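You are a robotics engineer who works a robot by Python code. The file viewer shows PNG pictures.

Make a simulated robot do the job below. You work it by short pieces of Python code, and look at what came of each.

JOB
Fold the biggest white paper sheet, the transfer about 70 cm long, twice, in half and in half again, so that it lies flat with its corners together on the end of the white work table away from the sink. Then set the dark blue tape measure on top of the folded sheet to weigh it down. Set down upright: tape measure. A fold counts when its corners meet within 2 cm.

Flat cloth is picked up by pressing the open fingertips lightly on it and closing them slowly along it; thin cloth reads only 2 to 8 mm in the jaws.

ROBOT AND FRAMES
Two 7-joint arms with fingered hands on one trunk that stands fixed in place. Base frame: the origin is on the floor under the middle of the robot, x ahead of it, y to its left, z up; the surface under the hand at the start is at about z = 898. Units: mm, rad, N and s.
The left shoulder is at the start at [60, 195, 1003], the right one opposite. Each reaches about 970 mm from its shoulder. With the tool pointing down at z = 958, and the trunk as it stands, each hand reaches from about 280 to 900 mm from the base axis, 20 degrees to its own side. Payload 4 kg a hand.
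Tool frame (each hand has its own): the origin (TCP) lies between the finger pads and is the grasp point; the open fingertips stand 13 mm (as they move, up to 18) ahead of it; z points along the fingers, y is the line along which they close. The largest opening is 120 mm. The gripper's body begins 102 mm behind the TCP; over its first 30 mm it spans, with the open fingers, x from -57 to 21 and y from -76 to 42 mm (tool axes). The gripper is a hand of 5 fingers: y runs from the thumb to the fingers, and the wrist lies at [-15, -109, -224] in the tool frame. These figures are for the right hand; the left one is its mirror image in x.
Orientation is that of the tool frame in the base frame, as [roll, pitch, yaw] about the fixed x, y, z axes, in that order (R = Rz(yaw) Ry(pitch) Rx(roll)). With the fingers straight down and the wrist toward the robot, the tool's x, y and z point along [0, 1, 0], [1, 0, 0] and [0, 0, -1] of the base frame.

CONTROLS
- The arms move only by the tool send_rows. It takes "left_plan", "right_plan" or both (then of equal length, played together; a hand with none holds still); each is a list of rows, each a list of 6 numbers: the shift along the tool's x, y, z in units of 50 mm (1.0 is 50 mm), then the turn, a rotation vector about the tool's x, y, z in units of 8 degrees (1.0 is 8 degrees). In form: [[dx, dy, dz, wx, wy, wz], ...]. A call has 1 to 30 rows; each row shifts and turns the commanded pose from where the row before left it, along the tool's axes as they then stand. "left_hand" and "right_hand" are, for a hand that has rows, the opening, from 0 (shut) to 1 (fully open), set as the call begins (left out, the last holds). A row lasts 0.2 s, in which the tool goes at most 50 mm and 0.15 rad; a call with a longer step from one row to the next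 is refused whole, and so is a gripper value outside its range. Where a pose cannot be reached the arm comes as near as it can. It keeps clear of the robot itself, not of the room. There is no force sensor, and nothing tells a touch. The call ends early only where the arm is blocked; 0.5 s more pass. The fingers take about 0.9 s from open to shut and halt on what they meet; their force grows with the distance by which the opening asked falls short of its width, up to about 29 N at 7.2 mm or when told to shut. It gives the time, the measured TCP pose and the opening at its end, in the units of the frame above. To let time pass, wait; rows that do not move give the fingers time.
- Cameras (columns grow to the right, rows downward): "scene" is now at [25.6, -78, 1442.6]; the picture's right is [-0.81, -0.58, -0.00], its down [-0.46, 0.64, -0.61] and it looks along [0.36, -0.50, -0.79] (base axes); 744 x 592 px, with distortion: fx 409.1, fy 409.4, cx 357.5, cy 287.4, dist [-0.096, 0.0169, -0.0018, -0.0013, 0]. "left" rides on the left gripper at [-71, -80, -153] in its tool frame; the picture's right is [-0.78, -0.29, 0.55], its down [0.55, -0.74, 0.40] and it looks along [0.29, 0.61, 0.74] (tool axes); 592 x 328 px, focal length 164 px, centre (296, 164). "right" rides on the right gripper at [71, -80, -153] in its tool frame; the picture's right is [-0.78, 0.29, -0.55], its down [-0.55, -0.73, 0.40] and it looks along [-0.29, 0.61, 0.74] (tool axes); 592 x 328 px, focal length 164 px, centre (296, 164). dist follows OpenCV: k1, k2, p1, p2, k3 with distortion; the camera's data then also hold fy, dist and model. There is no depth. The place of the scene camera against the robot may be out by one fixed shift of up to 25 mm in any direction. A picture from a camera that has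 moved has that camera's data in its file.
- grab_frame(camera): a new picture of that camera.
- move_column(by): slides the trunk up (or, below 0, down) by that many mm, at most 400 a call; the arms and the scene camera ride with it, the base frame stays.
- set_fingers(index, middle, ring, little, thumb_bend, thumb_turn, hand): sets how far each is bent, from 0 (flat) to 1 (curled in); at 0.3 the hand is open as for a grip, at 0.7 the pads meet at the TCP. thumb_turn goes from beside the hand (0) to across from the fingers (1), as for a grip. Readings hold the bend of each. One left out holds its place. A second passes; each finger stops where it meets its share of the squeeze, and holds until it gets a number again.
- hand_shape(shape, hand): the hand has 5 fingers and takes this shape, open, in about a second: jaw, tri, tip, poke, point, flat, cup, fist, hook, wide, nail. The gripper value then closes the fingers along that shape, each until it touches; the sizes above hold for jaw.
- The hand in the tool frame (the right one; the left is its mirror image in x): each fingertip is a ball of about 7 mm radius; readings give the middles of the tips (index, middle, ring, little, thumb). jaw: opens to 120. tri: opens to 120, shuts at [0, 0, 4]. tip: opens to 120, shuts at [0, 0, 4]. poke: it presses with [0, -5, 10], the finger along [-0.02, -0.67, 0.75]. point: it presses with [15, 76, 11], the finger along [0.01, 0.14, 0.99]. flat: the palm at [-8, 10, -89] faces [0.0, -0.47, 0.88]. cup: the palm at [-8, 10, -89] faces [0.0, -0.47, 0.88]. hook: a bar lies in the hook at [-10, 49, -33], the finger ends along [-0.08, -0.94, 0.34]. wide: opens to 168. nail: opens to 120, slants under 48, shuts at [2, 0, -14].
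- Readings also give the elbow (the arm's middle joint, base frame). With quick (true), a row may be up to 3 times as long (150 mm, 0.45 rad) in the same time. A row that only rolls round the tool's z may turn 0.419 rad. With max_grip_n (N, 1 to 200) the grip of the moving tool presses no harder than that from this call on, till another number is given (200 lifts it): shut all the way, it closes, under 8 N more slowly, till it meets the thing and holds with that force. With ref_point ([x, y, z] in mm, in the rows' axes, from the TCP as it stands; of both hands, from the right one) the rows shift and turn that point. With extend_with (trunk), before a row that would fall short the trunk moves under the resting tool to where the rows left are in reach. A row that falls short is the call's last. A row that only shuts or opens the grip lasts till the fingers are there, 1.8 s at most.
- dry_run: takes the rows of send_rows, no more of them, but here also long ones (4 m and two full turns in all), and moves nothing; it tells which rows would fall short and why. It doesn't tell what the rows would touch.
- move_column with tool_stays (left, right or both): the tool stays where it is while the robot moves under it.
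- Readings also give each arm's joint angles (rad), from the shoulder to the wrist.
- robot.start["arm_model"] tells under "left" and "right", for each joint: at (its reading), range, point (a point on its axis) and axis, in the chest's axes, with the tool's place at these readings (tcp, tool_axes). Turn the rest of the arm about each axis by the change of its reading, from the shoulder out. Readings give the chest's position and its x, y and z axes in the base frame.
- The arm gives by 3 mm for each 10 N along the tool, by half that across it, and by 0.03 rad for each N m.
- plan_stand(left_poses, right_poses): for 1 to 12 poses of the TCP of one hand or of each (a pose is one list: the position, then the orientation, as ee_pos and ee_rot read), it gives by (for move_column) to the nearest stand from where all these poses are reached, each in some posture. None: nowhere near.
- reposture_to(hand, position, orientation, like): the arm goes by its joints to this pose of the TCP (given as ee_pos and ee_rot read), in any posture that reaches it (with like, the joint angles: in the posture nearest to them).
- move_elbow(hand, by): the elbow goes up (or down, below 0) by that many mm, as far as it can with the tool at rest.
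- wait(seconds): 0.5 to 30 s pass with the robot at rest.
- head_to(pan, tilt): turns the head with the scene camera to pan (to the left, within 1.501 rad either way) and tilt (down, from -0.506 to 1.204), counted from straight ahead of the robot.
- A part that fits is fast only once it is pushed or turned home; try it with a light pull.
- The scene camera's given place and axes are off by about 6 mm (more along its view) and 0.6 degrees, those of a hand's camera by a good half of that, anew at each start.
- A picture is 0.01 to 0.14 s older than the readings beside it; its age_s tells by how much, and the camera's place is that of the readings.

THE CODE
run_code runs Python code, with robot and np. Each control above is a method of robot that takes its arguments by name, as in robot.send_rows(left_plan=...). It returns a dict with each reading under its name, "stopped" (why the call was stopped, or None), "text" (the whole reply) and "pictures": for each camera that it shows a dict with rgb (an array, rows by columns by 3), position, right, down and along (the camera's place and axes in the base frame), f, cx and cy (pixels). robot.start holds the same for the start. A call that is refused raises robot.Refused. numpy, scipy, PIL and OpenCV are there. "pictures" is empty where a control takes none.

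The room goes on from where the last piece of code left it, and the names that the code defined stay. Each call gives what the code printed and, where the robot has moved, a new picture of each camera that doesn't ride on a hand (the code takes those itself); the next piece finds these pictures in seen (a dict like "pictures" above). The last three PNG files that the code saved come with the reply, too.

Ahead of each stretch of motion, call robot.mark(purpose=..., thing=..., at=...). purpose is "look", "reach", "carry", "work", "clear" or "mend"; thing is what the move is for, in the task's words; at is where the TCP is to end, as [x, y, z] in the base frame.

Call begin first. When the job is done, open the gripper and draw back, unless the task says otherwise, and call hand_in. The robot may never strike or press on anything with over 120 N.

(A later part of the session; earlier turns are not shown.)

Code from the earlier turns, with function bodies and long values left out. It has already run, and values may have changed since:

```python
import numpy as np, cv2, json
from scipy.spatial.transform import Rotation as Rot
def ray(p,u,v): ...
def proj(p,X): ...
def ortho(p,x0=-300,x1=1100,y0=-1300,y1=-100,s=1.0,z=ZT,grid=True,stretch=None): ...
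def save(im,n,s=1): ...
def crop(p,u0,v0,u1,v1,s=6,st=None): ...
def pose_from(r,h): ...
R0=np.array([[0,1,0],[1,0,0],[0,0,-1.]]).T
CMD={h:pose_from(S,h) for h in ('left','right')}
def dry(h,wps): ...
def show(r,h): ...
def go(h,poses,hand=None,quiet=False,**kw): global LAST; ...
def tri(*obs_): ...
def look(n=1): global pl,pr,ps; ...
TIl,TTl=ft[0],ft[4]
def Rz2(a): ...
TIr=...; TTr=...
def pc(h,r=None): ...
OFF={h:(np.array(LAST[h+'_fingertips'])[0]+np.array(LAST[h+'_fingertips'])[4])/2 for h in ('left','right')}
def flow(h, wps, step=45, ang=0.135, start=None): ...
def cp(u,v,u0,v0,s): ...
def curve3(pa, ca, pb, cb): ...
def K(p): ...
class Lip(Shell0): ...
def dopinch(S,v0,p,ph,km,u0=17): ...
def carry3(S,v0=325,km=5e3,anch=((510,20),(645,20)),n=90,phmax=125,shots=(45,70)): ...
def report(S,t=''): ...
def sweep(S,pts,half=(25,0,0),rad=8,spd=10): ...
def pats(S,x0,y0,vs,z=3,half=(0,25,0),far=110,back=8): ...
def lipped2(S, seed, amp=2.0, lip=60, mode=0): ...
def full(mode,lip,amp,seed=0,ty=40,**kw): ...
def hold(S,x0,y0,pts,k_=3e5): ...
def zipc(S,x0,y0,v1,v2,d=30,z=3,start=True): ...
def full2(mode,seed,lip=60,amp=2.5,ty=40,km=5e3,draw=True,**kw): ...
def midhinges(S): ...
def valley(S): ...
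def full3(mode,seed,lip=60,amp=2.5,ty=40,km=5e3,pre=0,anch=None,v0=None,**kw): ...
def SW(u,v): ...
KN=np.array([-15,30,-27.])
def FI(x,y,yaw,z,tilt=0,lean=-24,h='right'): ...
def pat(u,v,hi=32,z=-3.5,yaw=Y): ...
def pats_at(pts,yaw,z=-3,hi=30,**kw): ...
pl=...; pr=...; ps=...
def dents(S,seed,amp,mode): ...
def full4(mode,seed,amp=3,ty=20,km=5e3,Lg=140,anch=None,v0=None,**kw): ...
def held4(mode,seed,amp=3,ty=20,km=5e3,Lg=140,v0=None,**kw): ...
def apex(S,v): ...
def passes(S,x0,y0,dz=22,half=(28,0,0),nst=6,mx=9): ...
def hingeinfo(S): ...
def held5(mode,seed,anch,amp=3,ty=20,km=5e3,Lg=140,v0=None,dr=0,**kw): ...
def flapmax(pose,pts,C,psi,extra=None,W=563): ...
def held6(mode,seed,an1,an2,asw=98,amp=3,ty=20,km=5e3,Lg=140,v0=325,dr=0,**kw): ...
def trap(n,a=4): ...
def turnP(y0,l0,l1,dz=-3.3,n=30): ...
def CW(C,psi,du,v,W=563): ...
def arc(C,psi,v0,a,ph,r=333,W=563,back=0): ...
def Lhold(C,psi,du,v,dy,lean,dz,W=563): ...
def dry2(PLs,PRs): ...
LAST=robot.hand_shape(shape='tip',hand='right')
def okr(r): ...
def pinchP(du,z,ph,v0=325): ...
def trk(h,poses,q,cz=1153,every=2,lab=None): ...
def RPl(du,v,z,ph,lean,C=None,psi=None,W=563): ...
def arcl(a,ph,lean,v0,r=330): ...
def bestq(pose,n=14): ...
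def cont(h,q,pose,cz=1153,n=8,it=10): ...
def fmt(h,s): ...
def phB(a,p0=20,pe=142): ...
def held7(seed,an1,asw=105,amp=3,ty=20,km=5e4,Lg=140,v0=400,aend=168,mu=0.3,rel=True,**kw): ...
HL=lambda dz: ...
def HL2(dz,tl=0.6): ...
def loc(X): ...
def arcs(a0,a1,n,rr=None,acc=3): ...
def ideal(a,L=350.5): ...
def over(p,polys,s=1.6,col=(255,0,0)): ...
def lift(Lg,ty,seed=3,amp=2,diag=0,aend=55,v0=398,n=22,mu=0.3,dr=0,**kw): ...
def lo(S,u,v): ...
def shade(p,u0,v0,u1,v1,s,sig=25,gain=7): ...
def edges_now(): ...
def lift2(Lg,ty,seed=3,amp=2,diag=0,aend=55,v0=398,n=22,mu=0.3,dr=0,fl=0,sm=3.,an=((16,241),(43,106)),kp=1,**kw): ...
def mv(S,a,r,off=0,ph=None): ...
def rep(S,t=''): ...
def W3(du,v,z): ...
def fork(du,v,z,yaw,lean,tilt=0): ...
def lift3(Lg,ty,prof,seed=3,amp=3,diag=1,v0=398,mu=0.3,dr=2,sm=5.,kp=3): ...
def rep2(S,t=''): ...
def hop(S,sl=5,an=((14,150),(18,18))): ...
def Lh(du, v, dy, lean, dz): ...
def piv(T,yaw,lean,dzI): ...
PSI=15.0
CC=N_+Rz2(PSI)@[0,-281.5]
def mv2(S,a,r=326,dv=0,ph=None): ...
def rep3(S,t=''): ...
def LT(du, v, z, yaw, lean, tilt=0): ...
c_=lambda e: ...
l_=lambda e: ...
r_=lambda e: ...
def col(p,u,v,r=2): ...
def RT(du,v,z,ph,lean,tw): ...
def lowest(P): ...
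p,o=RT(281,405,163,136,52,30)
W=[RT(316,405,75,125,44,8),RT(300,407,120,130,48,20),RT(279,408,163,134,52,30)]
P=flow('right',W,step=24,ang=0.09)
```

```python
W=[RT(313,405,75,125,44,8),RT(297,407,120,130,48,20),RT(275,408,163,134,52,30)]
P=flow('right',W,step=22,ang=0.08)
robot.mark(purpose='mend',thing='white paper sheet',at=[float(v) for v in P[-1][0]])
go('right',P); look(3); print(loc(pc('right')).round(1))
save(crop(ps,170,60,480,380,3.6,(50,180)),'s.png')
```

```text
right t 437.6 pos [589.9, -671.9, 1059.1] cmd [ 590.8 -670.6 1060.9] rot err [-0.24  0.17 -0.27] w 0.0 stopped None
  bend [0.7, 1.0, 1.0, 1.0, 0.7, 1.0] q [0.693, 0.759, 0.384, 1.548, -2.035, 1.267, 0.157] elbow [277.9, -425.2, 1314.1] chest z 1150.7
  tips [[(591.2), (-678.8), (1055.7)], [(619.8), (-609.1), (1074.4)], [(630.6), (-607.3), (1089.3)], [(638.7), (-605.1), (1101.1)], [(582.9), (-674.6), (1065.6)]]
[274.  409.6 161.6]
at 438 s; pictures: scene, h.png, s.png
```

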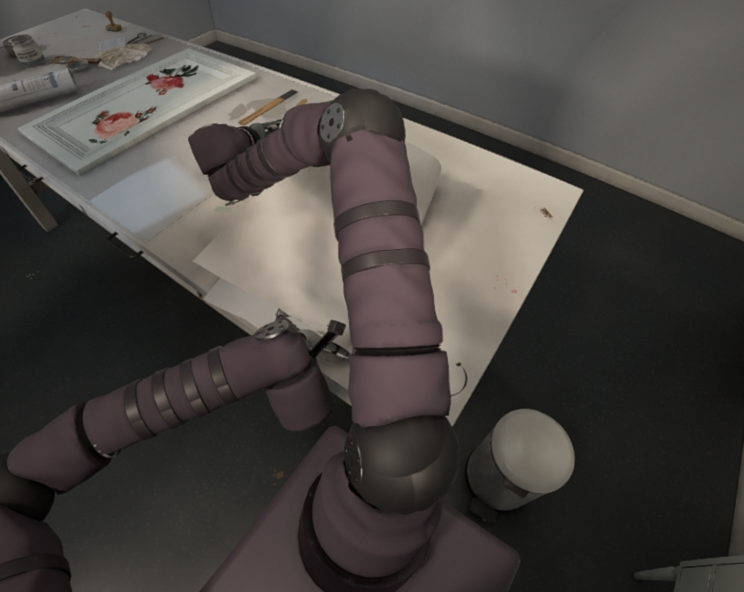

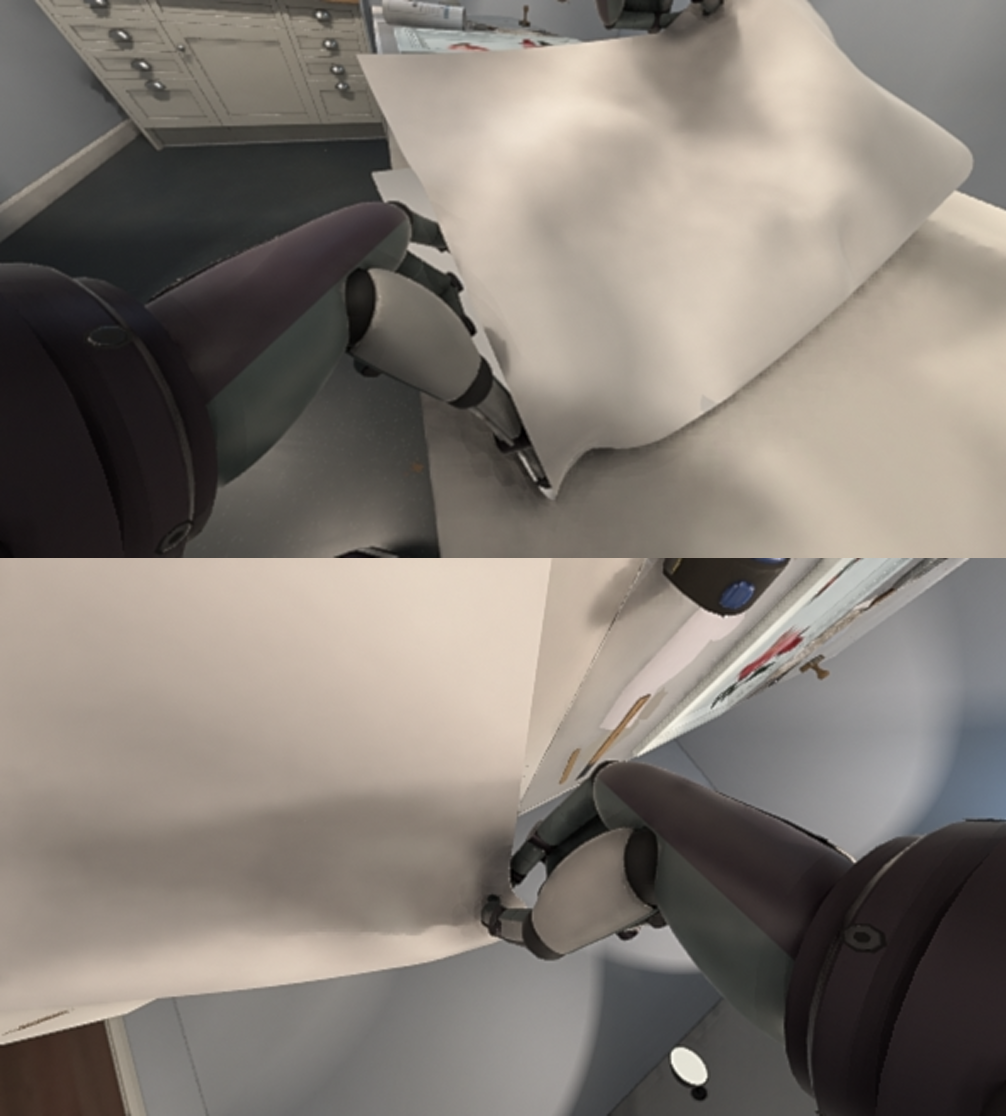

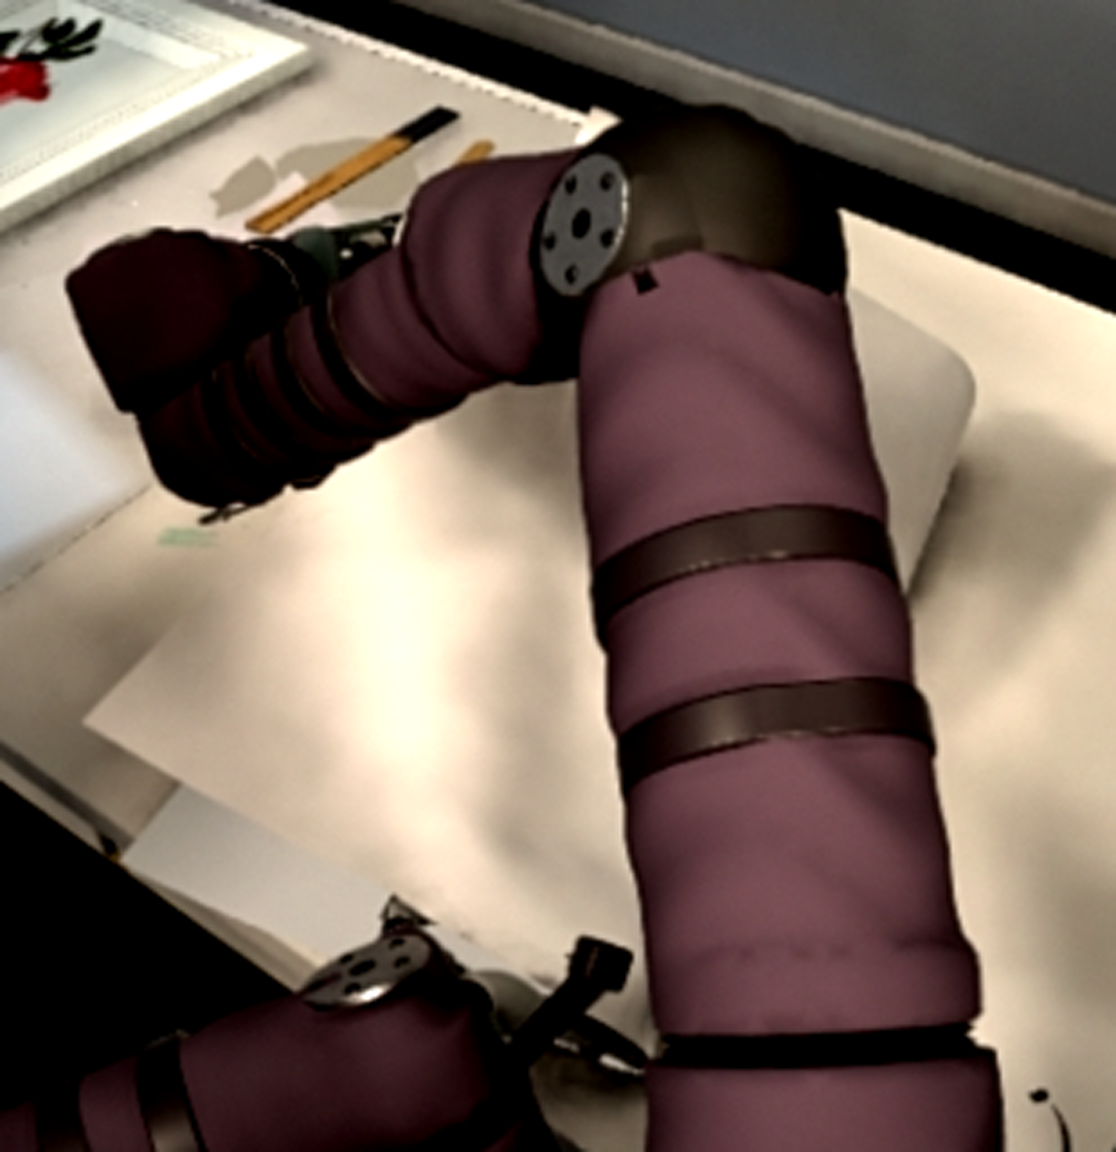

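```python
c_=lambda e: cp(*e,170,60,3.6)
d=ray(ps,*c_((597,108))); o=np.array(ps['position']); Pc=pc('right')
for t in range(940,1100,25): X=o+t*d; print(t,loc(X).round(),np.linalg.norm(X-Pc).round(),(proj(pr,X)[0]*1.7+[0,558]).round(),(proj(pl,X)[0]*1.7).round())
E=curve3(pl,[np.array(e)/1.7 for e in [(965,147),(930,120),(890,92),(855,66),(830,35),(808,2)]],pr,[(np.array(e)-[0,558])/1.7 for e in [(0,1015),(150,998),(300,980),(420,963),(470,950),(495,940),(520,930)]]); print(np.c_[[loc(e) for e in E],E[:,3]].round(1))
for nm,ob in (('A',((ps,c_((82,722))),(pl,(357/1.7,54/1.7)))),('B',((ps,c_((122,858))),(pl,(371/1.7,172/1.7))))):
    t=tri(*ob); print(nm,loc(t[0]).round(),t[1])
save(np.hstack([crop(ps,315,75,365,115,12),crop(pl,420,0,520,80,6)]),'c.png')
```

```text
940 [229. 455. 261.] 118.0 [ 513. 1049.] [ 863. -146.]
965 [238. 476. 250.] 116.0 [ 516. 1016.] [ 846. -117.]
990 [247. 496. 239.] 119.0 [518. 989.] [831. -92.]
1015 [256. 517. 228.] 127.0 [520. 966.] [818. -70.]
1040 [265. 537. 216.] 139.0 [522. 947.] [807. -52.]
1065 [273. 558. 205.] 154.0 [523. 931.] [797. -36.]
1090 [282. 578. 194.] 172.0 [524. 916.] [789. -21.]
[[ 20.7 452.9  98.9   0.1]
 [ 52.9 445.2 111.1   0.1]
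 [ 89.5 433.1 124.2   0.2]
 [123.8 424.1 136.8   0.3]
 [160.  432.8 153.7   0.2]
 [200.6 450.7 173.7   0.1]]
A [348.  37. 113.] [[-0.4, 0.8], [0.9, -0.7]]
B [347.  22.  13.] [[-0.2, 0.8], [0.6, -0.7]]
at 438 s; pictures: c.png
```

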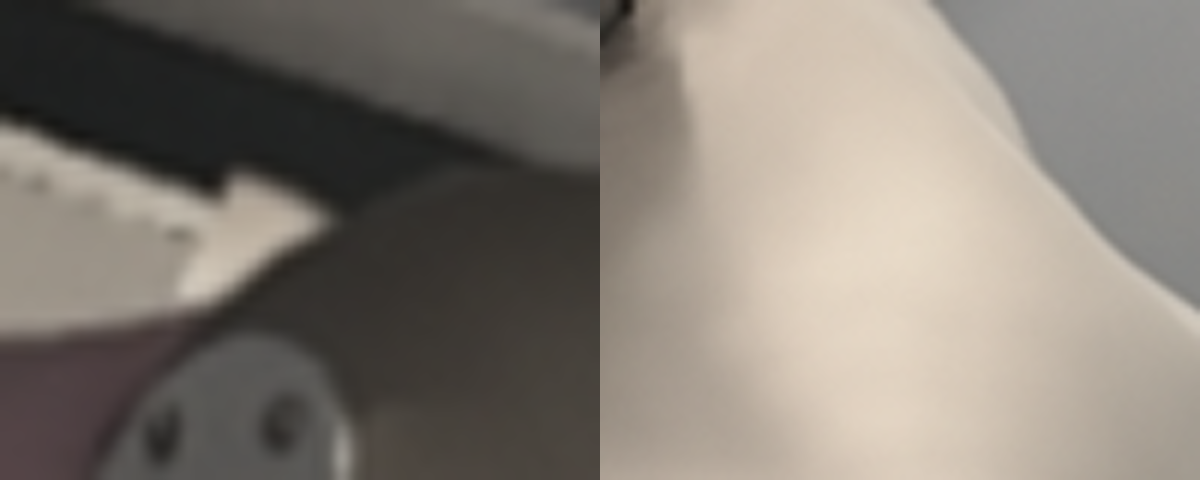

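```python
Tt=CW(CC,PSI,37,17); CC=Tt+Rz2(-3.3)@(CC-Tt); PSI-=3.3
print(loc(pc('right')).round(1))
W=[RT(307,402,118,131,51,30),RT(322,401,75,127,48,27),RT(328,401,45,123,45,16)]
print([round(lowest(w)) for w in W]); P=flow('right',W,step=17,ang=0.06); r=dry('right',P)
if okr(r):
    robot.mark(purpose='work',thing='white paper sheet',at=[float(v) for v in P[-1][0]])
    go('right',P); look(3); print(loc(pc('right')).round(1))
    save(crop(pr,150,100,390,328,5,(110,220)),'c.png')
```

```text
[296.2 395.3 161.6]
[68, 35, 22]
every row is in reach
right fingertips at the last pose, as now bent (base frame): [[624.0, -678.0, 939.0], [638.0, -613.0, 979.0], [646.0, -613.0, 995.0], [654.0, -614.0, 1008.0], [614.0, -678.0, 948.0]]
right t 443.3 pos [621.4, -673.8, 943.2] cmd [ 621.8 -671.   944.5] rot err [ 0.21 -0.01 -0.14] w 0.0 stopped None
  bend [0.7, 1.0, 1.0, 1.0, 0.7, 1.0] q [0.827, 0.857, 0.442, 1.534, -2.122, 0.927, 0.264] elbow [264.9, -454.7, 1275.7] chest z 1151.0
  tips [[(624.3), (-679.3), (938.4)], [(638.0), (-614.1), (978.2)], [(646.7), (-614.9), (994.5)], [(652.9), (-614.8), (1007.5)], [(614.3), (-679.1), (947.6)]]
[327.3 404.3  44. ]
at 444 s; pictures: scene, h.png, c.png
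```

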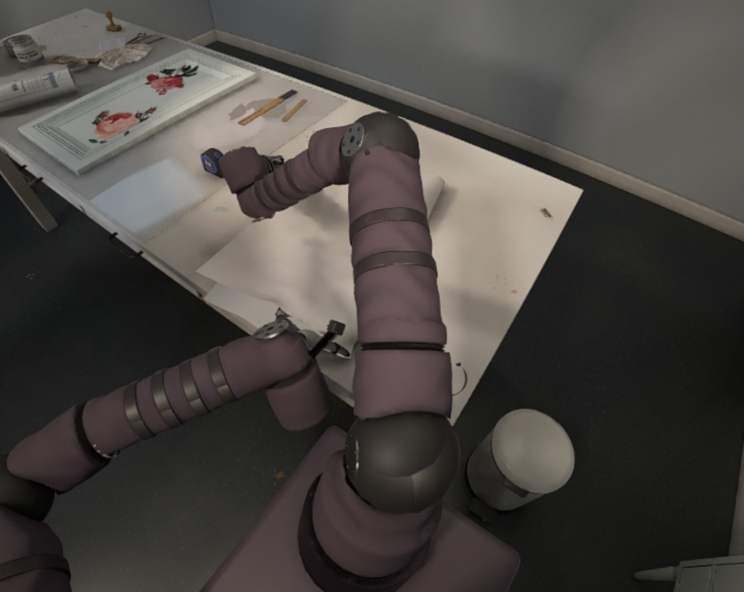

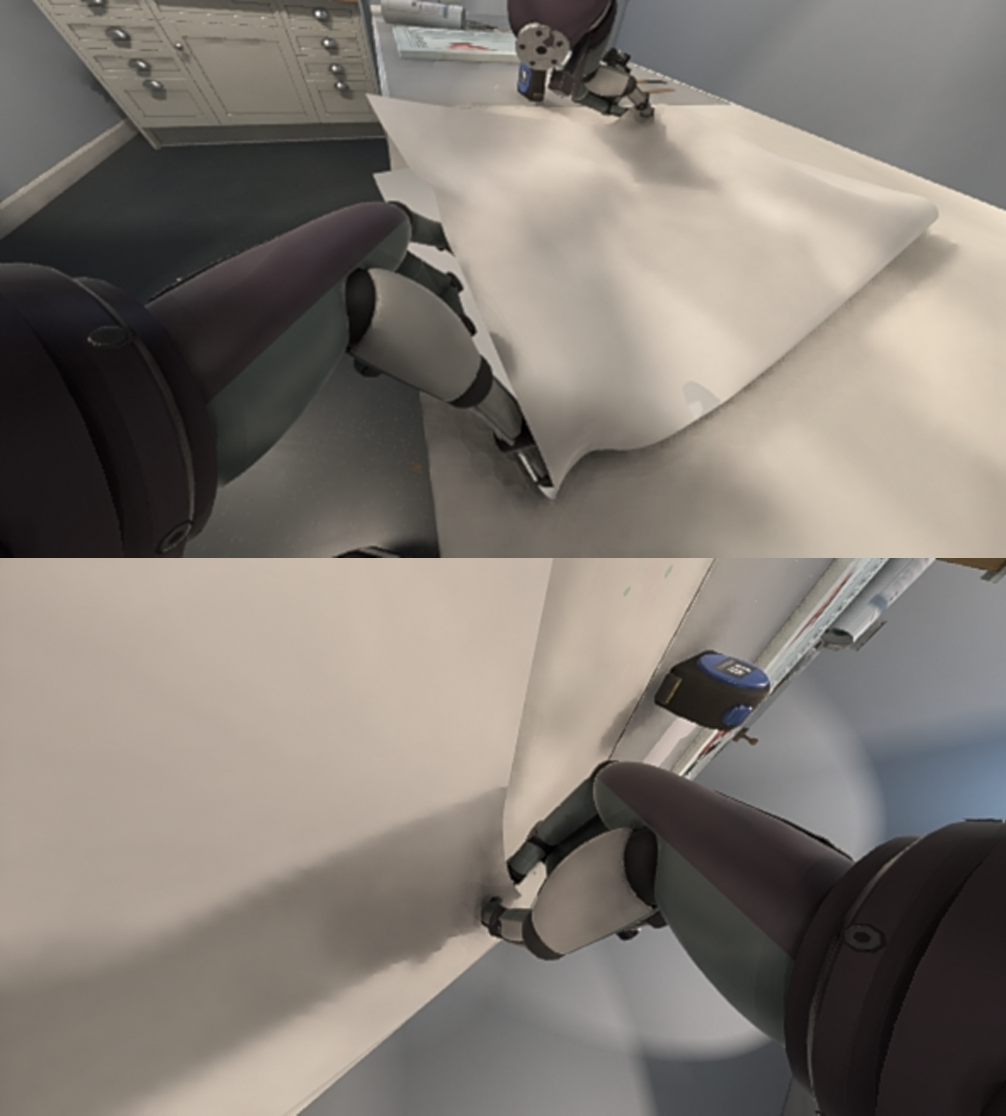

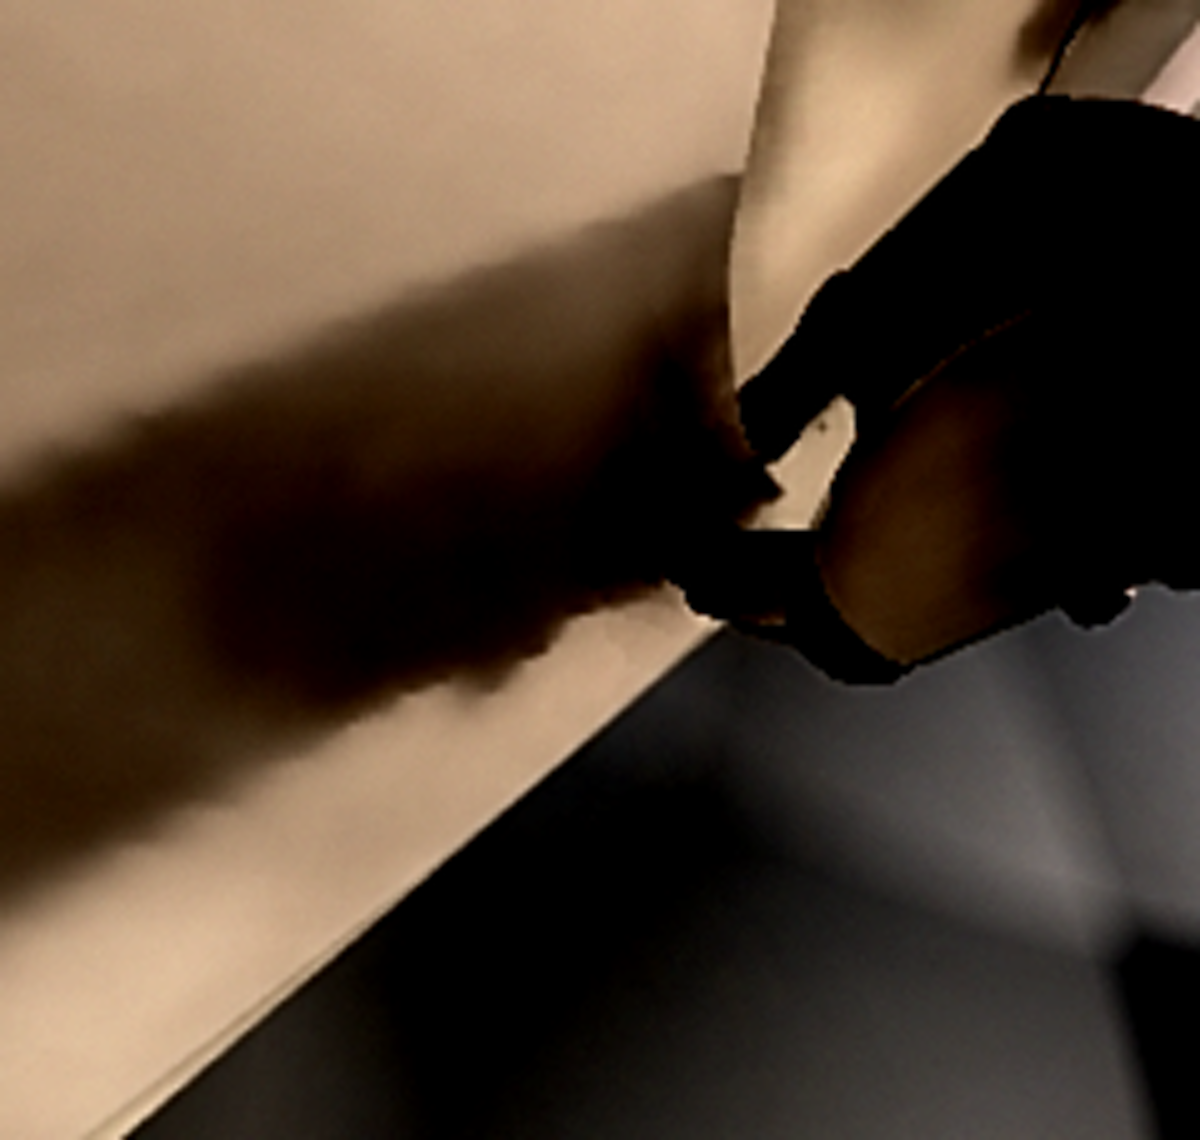

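```python
c_=lambda e: cp(*e,170,120,4)
save(np.hstack([crop(ps,185,255,235,315,9,(60,170)),crop(pl,205,50,255,110,9)]),'c.png')
tB=tri((ps,(203.6,297.8)),(pl,(373/1.7,173/1.7))); print('B',loc(tB[0]).round(1),tB[1])
W=[RT(328,400,32,122,44,11),RT(327.5,399.5,21,121,43,6),RT(327,399,13,120.5,42,3),RT(327,399,9.8,120.5,42,3),RT(327,399,9.8,120.5,42,3)]
print([round(lowest(w),1) for w in W]); r=dry('right',W)
if okr(r):
    robot.mark(purpose='work',thing='white paper sheet',at=[float(v) for v in W[-1][0]])
    go('right',W); look(3); print(loc(pc('right')).round(1))
    save(crop(pr,150,100,390,328,5,(110,220)),'c2.png')
```

```text
B [349.4   6.8  10.1] [[-0.1, 0.4], [0.4, -0.3]]
[np.float64(13.9), np.float64(6.5), np.float64(0.0), np.float64(-3.2), np.float64(-3.2)]
every row is in reach
right fingertips at the last pose, as now bent (base frame): [[623.0, -674.0, 903.0], [636.0, -623.0, 959.0], [644.0, -627.0, 975.0], [652.0, -632.0, 987.0], [612.0, -677.0, 912.0]]
right t 446.8 pos [619.3, -671.9, 911.6] cmd [ 620.3 -669.5  910.6] rot err [0.01 0.01 0.02] w 0.0 stopped None
  bend [0.7, 1.0, 1.0, 1.0, 0.7, 1.0] q [0.883, 0.86, 0.515, 1.459, -1.806, 0.749, 0.024] elbow [257.5, -463.2, 1270.2] chest z 1151.1
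  tips [[(621.4), (-676.2), (905.1)], [(635.1), (-623.6), (961.4)], [(643.9), (-628.6), (976.9)], [(650.2), (-631.9), (989.4)], [(612.3), (-678.4), (914.4)]]
[325.3 401.9  10.8]
at 447 s; pictures: scene, c.png, h.png, c2.png
```

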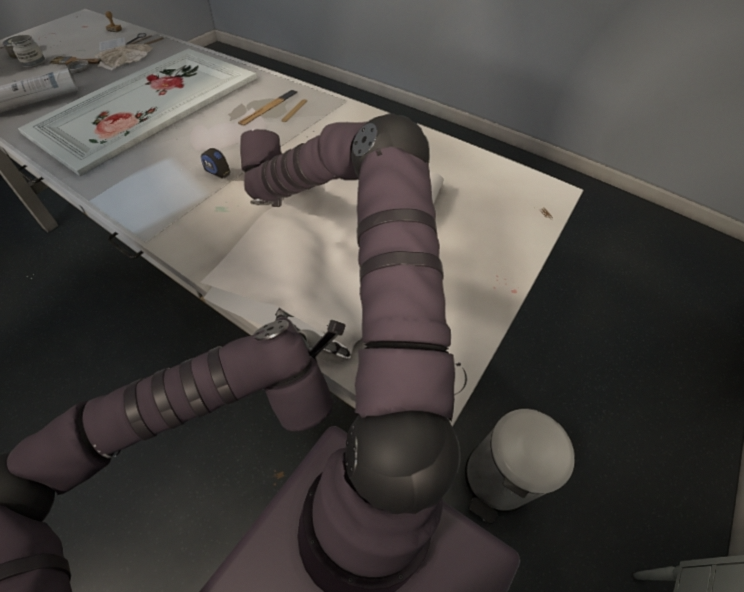

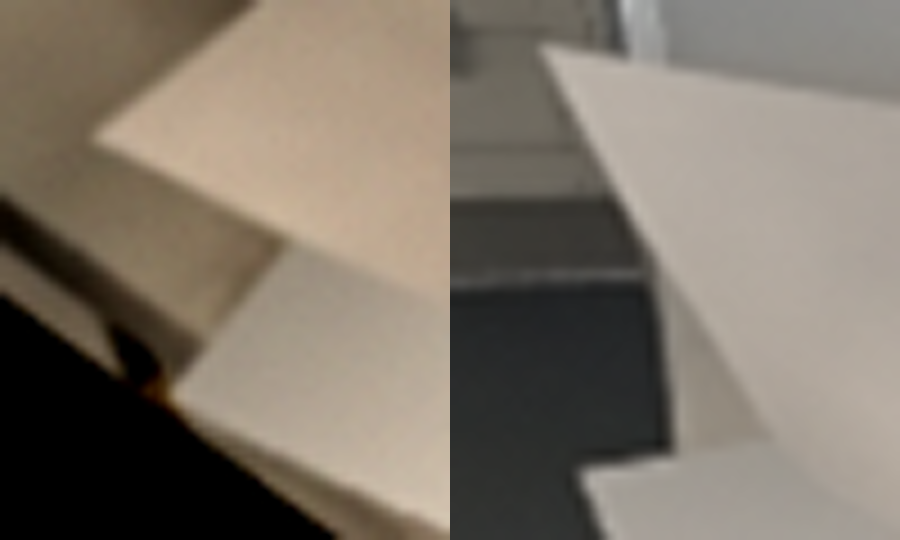

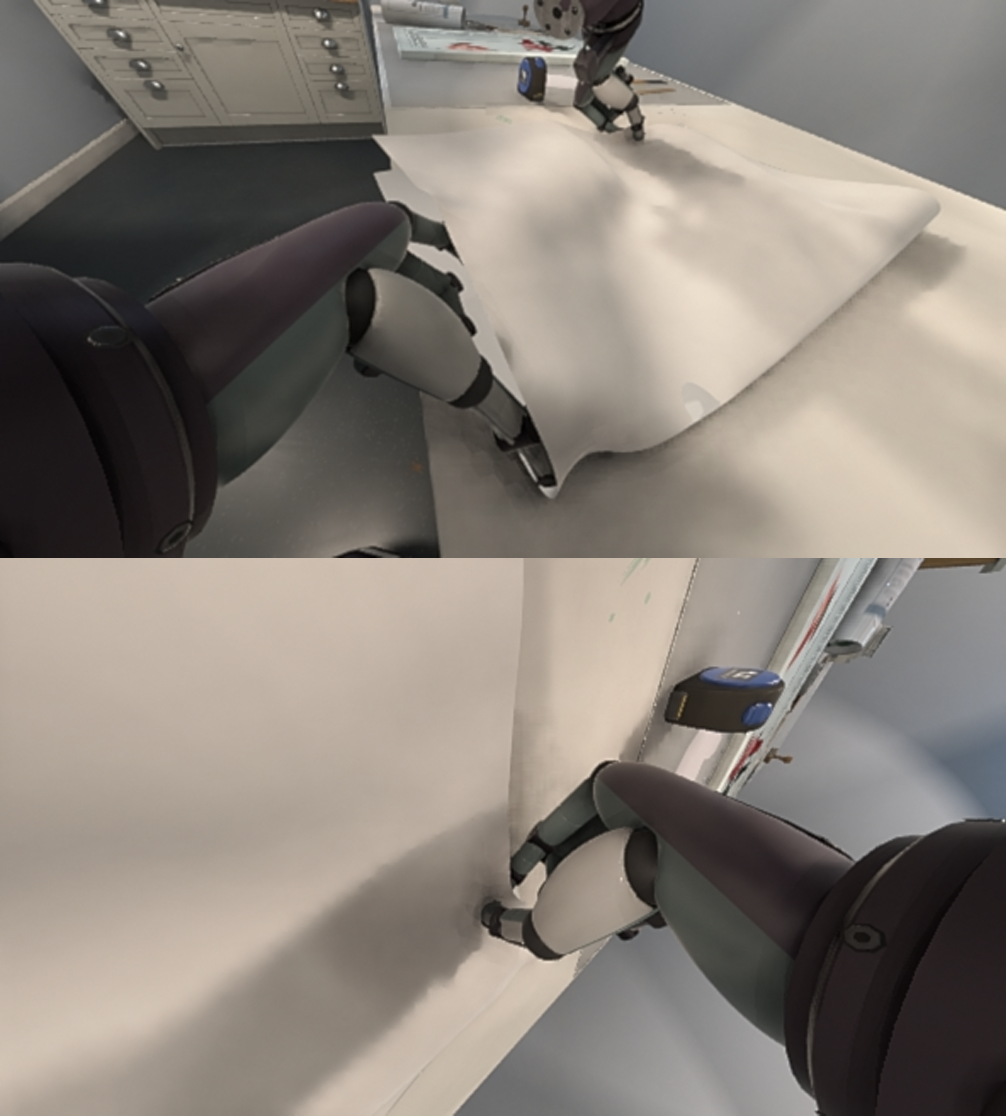

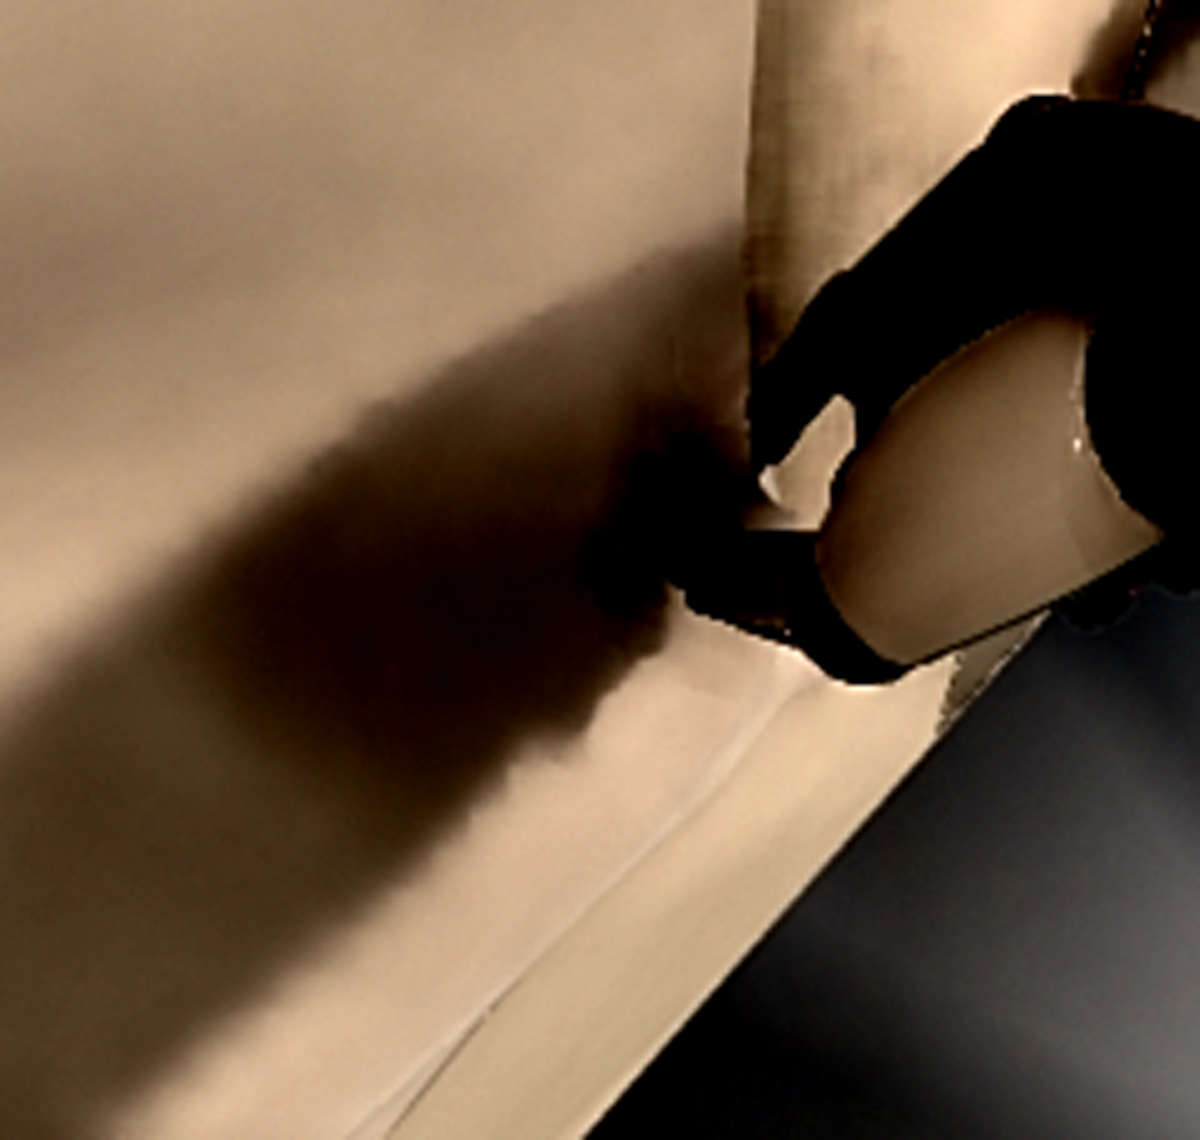

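```python
import inspect
look(1) if False else None
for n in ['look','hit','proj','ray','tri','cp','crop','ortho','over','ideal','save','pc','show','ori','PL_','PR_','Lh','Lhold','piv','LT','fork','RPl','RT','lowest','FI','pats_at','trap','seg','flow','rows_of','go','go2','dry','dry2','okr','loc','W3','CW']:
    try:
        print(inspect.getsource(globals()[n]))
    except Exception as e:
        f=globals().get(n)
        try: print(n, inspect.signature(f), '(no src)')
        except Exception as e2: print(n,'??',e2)
print(CC,PSI)
print(CMD)
```

```text
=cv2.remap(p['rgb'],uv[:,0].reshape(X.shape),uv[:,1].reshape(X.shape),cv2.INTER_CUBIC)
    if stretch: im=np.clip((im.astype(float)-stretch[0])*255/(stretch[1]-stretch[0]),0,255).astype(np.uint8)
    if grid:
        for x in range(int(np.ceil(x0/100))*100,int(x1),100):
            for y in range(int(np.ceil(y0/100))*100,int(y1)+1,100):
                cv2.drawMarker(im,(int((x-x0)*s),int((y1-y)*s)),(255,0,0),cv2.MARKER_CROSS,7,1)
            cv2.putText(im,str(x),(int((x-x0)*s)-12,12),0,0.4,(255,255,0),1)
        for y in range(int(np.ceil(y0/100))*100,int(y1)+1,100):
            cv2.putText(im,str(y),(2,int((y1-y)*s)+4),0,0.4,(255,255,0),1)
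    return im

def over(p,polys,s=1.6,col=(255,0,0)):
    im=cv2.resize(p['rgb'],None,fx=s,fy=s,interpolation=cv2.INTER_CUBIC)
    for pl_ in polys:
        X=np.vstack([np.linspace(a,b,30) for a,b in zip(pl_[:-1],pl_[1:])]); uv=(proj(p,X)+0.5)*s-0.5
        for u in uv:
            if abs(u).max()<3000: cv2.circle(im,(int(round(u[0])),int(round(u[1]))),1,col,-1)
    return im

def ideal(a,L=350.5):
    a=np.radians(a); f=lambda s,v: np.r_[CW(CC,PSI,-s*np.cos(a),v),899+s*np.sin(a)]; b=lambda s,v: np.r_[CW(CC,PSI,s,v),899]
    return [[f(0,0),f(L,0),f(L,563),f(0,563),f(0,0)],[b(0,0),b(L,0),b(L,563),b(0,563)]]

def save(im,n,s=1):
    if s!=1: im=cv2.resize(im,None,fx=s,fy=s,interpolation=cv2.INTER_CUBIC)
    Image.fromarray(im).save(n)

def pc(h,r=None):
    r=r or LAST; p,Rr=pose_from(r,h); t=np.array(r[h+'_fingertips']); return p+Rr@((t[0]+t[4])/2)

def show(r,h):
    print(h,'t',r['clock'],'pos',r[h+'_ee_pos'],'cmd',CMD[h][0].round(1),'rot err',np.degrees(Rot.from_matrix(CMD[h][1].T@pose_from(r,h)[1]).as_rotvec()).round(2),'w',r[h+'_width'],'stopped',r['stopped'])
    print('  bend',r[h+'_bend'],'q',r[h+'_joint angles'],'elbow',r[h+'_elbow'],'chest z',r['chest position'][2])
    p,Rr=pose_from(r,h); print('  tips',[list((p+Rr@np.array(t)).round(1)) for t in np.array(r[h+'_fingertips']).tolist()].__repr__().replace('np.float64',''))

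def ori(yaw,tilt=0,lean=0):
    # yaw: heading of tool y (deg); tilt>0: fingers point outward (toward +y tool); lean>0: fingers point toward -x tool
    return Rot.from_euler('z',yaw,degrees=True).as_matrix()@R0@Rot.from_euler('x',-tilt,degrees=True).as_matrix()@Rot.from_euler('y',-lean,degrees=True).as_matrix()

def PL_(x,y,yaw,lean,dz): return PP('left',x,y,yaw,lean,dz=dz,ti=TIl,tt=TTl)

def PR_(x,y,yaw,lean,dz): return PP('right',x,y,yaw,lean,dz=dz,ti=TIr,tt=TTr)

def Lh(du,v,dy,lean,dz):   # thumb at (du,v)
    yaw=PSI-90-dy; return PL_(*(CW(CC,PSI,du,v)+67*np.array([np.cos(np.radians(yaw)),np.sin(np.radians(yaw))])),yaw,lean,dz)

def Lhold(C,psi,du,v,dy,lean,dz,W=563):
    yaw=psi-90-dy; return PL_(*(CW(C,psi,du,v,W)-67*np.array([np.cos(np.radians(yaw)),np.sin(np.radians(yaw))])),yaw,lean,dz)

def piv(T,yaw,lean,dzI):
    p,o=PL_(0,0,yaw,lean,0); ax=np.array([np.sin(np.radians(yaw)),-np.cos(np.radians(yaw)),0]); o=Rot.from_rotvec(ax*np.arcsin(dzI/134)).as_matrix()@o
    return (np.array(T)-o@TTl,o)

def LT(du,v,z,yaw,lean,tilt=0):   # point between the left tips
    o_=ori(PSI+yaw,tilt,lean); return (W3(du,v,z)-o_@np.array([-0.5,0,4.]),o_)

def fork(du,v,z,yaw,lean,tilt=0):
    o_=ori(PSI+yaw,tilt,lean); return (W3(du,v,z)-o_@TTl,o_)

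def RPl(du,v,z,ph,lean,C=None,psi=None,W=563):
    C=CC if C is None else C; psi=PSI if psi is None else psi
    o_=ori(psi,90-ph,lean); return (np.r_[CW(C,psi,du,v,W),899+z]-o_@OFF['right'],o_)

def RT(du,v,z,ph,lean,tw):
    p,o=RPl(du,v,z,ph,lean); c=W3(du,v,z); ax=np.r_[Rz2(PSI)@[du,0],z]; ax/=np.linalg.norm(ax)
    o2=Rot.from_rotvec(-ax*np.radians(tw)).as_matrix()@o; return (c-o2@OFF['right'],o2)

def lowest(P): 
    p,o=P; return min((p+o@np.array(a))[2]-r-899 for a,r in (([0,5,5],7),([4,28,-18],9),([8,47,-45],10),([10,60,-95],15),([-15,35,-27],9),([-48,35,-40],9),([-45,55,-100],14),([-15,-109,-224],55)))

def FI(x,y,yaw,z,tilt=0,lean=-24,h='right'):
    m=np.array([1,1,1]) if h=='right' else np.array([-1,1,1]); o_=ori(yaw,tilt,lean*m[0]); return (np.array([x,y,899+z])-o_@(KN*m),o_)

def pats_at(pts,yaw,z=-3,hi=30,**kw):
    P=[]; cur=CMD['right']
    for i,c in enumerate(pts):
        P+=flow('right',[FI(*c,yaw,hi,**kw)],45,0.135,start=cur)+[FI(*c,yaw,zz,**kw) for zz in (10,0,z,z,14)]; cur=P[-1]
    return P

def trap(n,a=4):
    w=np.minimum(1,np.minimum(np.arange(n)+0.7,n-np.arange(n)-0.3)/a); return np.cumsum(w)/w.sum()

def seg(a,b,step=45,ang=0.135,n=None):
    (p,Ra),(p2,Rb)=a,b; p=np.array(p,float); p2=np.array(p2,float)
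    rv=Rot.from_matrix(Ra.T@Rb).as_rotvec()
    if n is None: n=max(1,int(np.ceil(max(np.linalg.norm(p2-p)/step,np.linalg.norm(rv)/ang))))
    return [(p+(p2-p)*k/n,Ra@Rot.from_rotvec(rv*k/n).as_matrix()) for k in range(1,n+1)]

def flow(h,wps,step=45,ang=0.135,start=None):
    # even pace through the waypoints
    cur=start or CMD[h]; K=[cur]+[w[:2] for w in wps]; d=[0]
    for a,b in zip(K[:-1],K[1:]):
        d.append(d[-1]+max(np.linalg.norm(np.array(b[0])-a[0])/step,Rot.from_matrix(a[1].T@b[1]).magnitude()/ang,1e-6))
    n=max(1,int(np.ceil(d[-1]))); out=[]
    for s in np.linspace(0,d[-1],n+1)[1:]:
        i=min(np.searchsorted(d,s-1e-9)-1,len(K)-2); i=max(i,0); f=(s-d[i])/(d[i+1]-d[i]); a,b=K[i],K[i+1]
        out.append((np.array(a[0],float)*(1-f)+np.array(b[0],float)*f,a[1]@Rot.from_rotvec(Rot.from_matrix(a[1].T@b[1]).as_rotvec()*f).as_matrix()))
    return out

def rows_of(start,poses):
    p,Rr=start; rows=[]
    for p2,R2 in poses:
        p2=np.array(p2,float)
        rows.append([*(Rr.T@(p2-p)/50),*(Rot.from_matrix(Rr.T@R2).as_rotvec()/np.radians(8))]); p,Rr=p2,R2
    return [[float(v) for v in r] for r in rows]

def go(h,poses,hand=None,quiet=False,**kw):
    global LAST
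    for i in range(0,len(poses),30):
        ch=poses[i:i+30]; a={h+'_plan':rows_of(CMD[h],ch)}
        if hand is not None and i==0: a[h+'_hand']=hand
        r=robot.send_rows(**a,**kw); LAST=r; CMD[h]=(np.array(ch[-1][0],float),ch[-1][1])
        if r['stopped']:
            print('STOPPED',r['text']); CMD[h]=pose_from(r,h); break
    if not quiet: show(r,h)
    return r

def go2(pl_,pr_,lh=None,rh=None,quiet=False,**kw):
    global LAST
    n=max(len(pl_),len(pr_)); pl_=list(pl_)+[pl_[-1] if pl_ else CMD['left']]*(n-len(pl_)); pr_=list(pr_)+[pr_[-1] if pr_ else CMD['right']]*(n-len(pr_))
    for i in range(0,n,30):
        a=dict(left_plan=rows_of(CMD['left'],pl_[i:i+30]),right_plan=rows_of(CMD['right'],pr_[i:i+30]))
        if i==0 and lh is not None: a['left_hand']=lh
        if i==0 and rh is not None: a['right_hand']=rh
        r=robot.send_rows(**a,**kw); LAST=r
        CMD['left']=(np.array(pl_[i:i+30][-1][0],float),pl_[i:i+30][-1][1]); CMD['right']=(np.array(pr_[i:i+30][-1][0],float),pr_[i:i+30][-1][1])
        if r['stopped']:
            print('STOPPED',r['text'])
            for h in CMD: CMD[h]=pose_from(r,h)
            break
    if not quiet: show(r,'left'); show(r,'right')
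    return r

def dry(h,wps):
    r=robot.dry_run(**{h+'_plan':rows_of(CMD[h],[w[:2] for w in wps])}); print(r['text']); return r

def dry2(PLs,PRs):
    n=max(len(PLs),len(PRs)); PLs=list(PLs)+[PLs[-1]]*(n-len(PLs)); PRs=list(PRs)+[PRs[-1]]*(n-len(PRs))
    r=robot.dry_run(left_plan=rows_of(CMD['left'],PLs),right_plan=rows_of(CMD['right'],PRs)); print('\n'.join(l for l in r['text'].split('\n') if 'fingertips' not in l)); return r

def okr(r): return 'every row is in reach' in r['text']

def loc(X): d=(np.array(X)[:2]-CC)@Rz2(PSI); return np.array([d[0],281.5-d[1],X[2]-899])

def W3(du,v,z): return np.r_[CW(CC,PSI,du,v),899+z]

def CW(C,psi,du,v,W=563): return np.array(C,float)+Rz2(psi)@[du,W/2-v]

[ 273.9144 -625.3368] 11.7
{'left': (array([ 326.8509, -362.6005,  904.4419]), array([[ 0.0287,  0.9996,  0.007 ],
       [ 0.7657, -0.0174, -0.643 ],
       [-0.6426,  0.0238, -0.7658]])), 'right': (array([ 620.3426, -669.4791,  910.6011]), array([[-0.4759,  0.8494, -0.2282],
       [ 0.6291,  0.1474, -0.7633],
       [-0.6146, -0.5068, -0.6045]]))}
at 447 s; pictures: none, as the robot has not moved
```

```python
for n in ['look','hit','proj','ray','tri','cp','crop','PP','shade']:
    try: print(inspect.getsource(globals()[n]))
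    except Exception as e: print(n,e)
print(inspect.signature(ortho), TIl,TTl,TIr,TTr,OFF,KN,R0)
look(1)
```

```text
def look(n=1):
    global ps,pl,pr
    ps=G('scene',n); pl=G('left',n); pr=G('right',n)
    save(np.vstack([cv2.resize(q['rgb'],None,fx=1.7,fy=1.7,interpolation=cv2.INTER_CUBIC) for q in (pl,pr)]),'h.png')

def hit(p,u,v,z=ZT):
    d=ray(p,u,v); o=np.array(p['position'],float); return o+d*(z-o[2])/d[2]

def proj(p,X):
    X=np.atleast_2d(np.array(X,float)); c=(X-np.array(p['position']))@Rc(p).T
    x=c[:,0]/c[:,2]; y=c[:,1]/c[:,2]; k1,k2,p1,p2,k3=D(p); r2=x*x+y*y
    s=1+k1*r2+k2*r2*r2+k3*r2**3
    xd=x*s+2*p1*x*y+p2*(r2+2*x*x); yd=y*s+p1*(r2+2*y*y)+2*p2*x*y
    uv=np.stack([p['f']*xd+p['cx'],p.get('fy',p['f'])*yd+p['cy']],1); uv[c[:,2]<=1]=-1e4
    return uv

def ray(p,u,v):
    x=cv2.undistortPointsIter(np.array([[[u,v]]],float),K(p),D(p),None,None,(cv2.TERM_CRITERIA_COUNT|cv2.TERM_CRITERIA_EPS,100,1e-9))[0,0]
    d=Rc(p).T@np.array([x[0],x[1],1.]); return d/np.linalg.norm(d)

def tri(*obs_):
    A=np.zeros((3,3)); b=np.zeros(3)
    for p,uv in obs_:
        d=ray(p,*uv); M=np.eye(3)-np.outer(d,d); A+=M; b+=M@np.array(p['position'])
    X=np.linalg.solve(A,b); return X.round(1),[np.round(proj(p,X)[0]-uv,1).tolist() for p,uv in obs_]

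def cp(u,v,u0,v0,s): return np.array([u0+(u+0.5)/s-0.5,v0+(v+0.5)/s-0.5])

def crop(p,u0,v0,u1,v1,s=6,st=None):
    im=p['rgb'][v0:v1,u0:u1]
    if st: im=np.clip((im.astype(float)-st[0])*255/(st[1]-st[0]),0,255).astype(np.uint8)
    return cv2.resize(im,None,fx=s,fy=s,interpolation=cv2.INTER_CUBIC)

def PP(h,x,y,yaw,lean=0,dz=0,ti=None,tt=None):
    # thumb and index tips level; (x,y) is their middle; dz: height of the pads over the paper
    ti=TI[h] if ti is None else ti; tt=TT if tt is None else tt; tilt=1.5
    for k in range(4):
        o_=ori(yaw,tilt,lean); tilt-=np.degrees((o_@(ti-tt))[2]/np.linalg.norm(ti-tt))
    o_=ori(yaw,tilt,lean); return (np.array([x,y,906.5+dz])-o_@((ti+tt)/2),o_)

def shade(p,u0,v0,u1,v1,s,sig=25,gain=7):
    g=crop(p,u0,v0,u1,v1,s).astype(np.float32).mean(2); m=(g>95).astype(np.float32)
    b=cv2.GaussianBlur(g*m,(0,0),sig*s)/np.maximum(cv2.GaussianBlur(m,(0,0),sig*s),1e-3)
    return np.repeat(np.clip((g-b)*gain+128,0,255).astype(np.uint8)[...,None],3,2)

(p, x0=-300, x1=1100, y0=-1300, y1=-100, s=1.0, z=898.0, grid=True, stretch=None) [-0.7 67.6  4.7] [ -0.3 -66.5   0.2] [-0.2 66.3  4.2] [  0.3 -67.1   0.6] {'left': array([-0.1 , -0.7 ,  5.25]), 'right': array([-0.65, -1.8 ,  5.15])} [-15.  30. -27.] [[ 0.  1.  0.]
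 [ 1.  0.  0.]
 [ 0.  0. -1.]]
at 449 s; pictures: h.png
```

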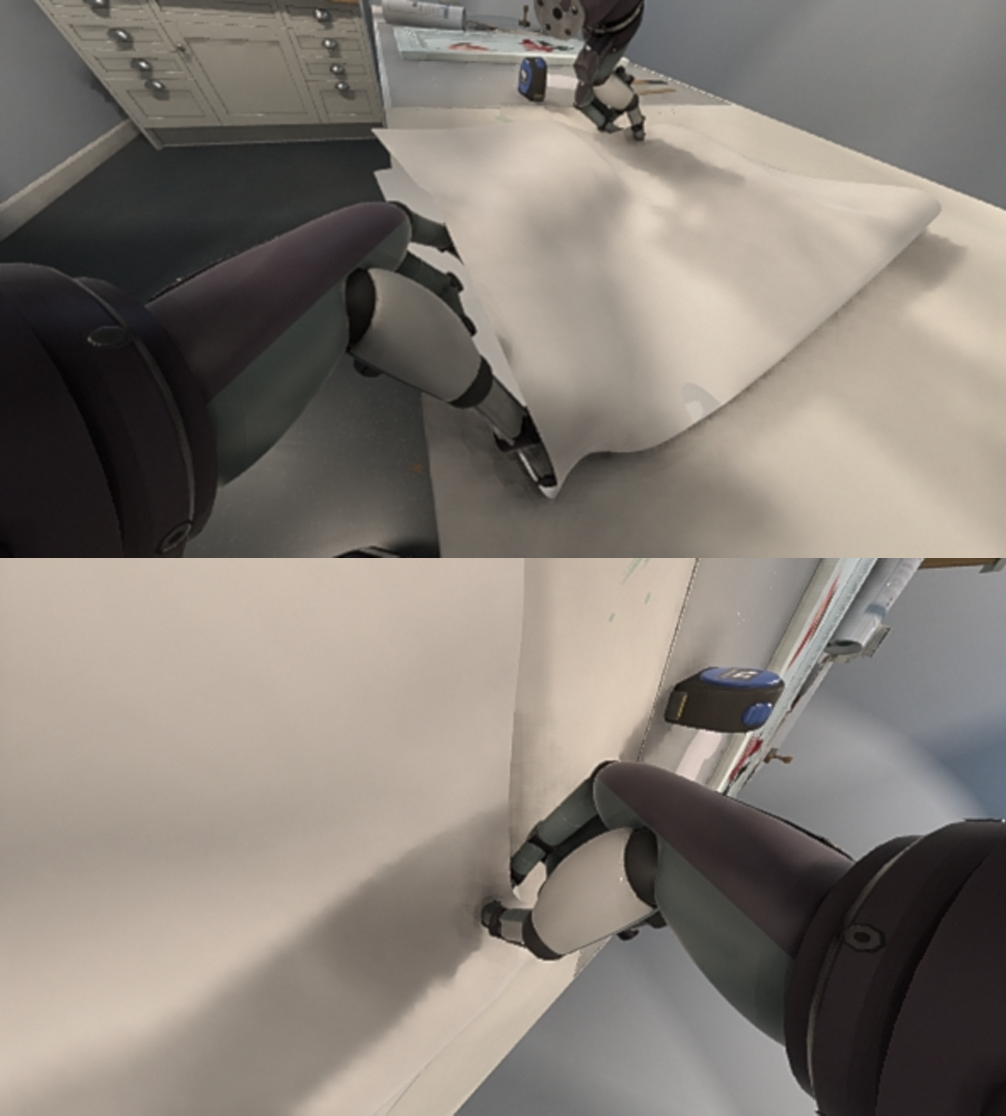

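```python
save(over(ps,ideal(180)),'s.png')
show(LAST,'left'); show(LAST,'right')
r=LAST
for h in ('left','right'):
    p,Rr=pose_from(r,h); print(h,[loc(p+Rr@np.array(t)).round(1).tolist() for t in r[h+'_fingertips']])
print(r.keys())
```

```text
left t 446.8 pos [327.1, -363.6, 907.8] cmd [ 326.9 -362.6  904.4] rot err [-0.11 -0.12 -0.16] w 111.7 stopped None
  bend [0.3, 0.93, 0.95, 0.96, 0.0, 0.97] q [-0.082, 1.792, 1.248, 1.953, 0.497, -1.48, -0.826] elbow [397.1, 103.9, 1087.8] chest z 1151.1
  tips [[(394.4), (-366.8), (905.8)], [(319.8), (-321.3), (945.7)], [(316.4), (-302.3), (942.3)], [(318.0), (-288.0), (939.1)], [(257.6), (-361.2), (905.5)]]
right t 446.8 pos [619.3, -671.9, 911.6] cmd [ 620.3 -669.5  910.6] rot err [0.01 0.01 0.02] w 0.0 stopped None
  bend [0.7, 1.0, 1.0, 1.0, 0.7, 1.0] q [0.883, 0.86, 0.515, 1.459, -1.806, 0.749, 0.024] elbow [257.5, -463.2, 1270.2] chest z 1151.1
  tips [[(621.4), (-676.2), (905.1)], [(635.1), (-623.6), (961.4)], [(643.9), (-628.6), (976.9)], [(650.2), (-631.9), (989.4)], [(612.3), (-678.4), (914.4)]]
left [[170.4, 52.8, 6.8], [106.6, -6.9, 46.7], [107.1, -26.3, 43.3], [111.6, -39.9, 40.1], [37.5, 19.6, 6.5]]
right [[330.0, 401.7, 6.1], [354.0, 353.0, 62.4], [361.6, 359.8, 77.9], [367.1, 364.3, 90.4], [320.6, 402.0, 15.4]]
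dict_keys(['stopped', 'text', 'clock', 'left_ee_pos', 'left_ee_rot', 'left_width', 'left_shape', 'left_bend', 'left_fingertips', 'left_joint angles', 'left_elbow', 'right_ee_pos', 'right_ee_rot', 'right_width', 'right_shape', 'right_bend', 'right_fingertips', 'right_joint angles', 'right_elbow', "right joints allow a turn about the tool's z of", 'trunk travel left (down, up)', 'chest position', 'chest axes', 'head pan, tilt', 'pictures'])
at 449 s; pictures: s.png
```

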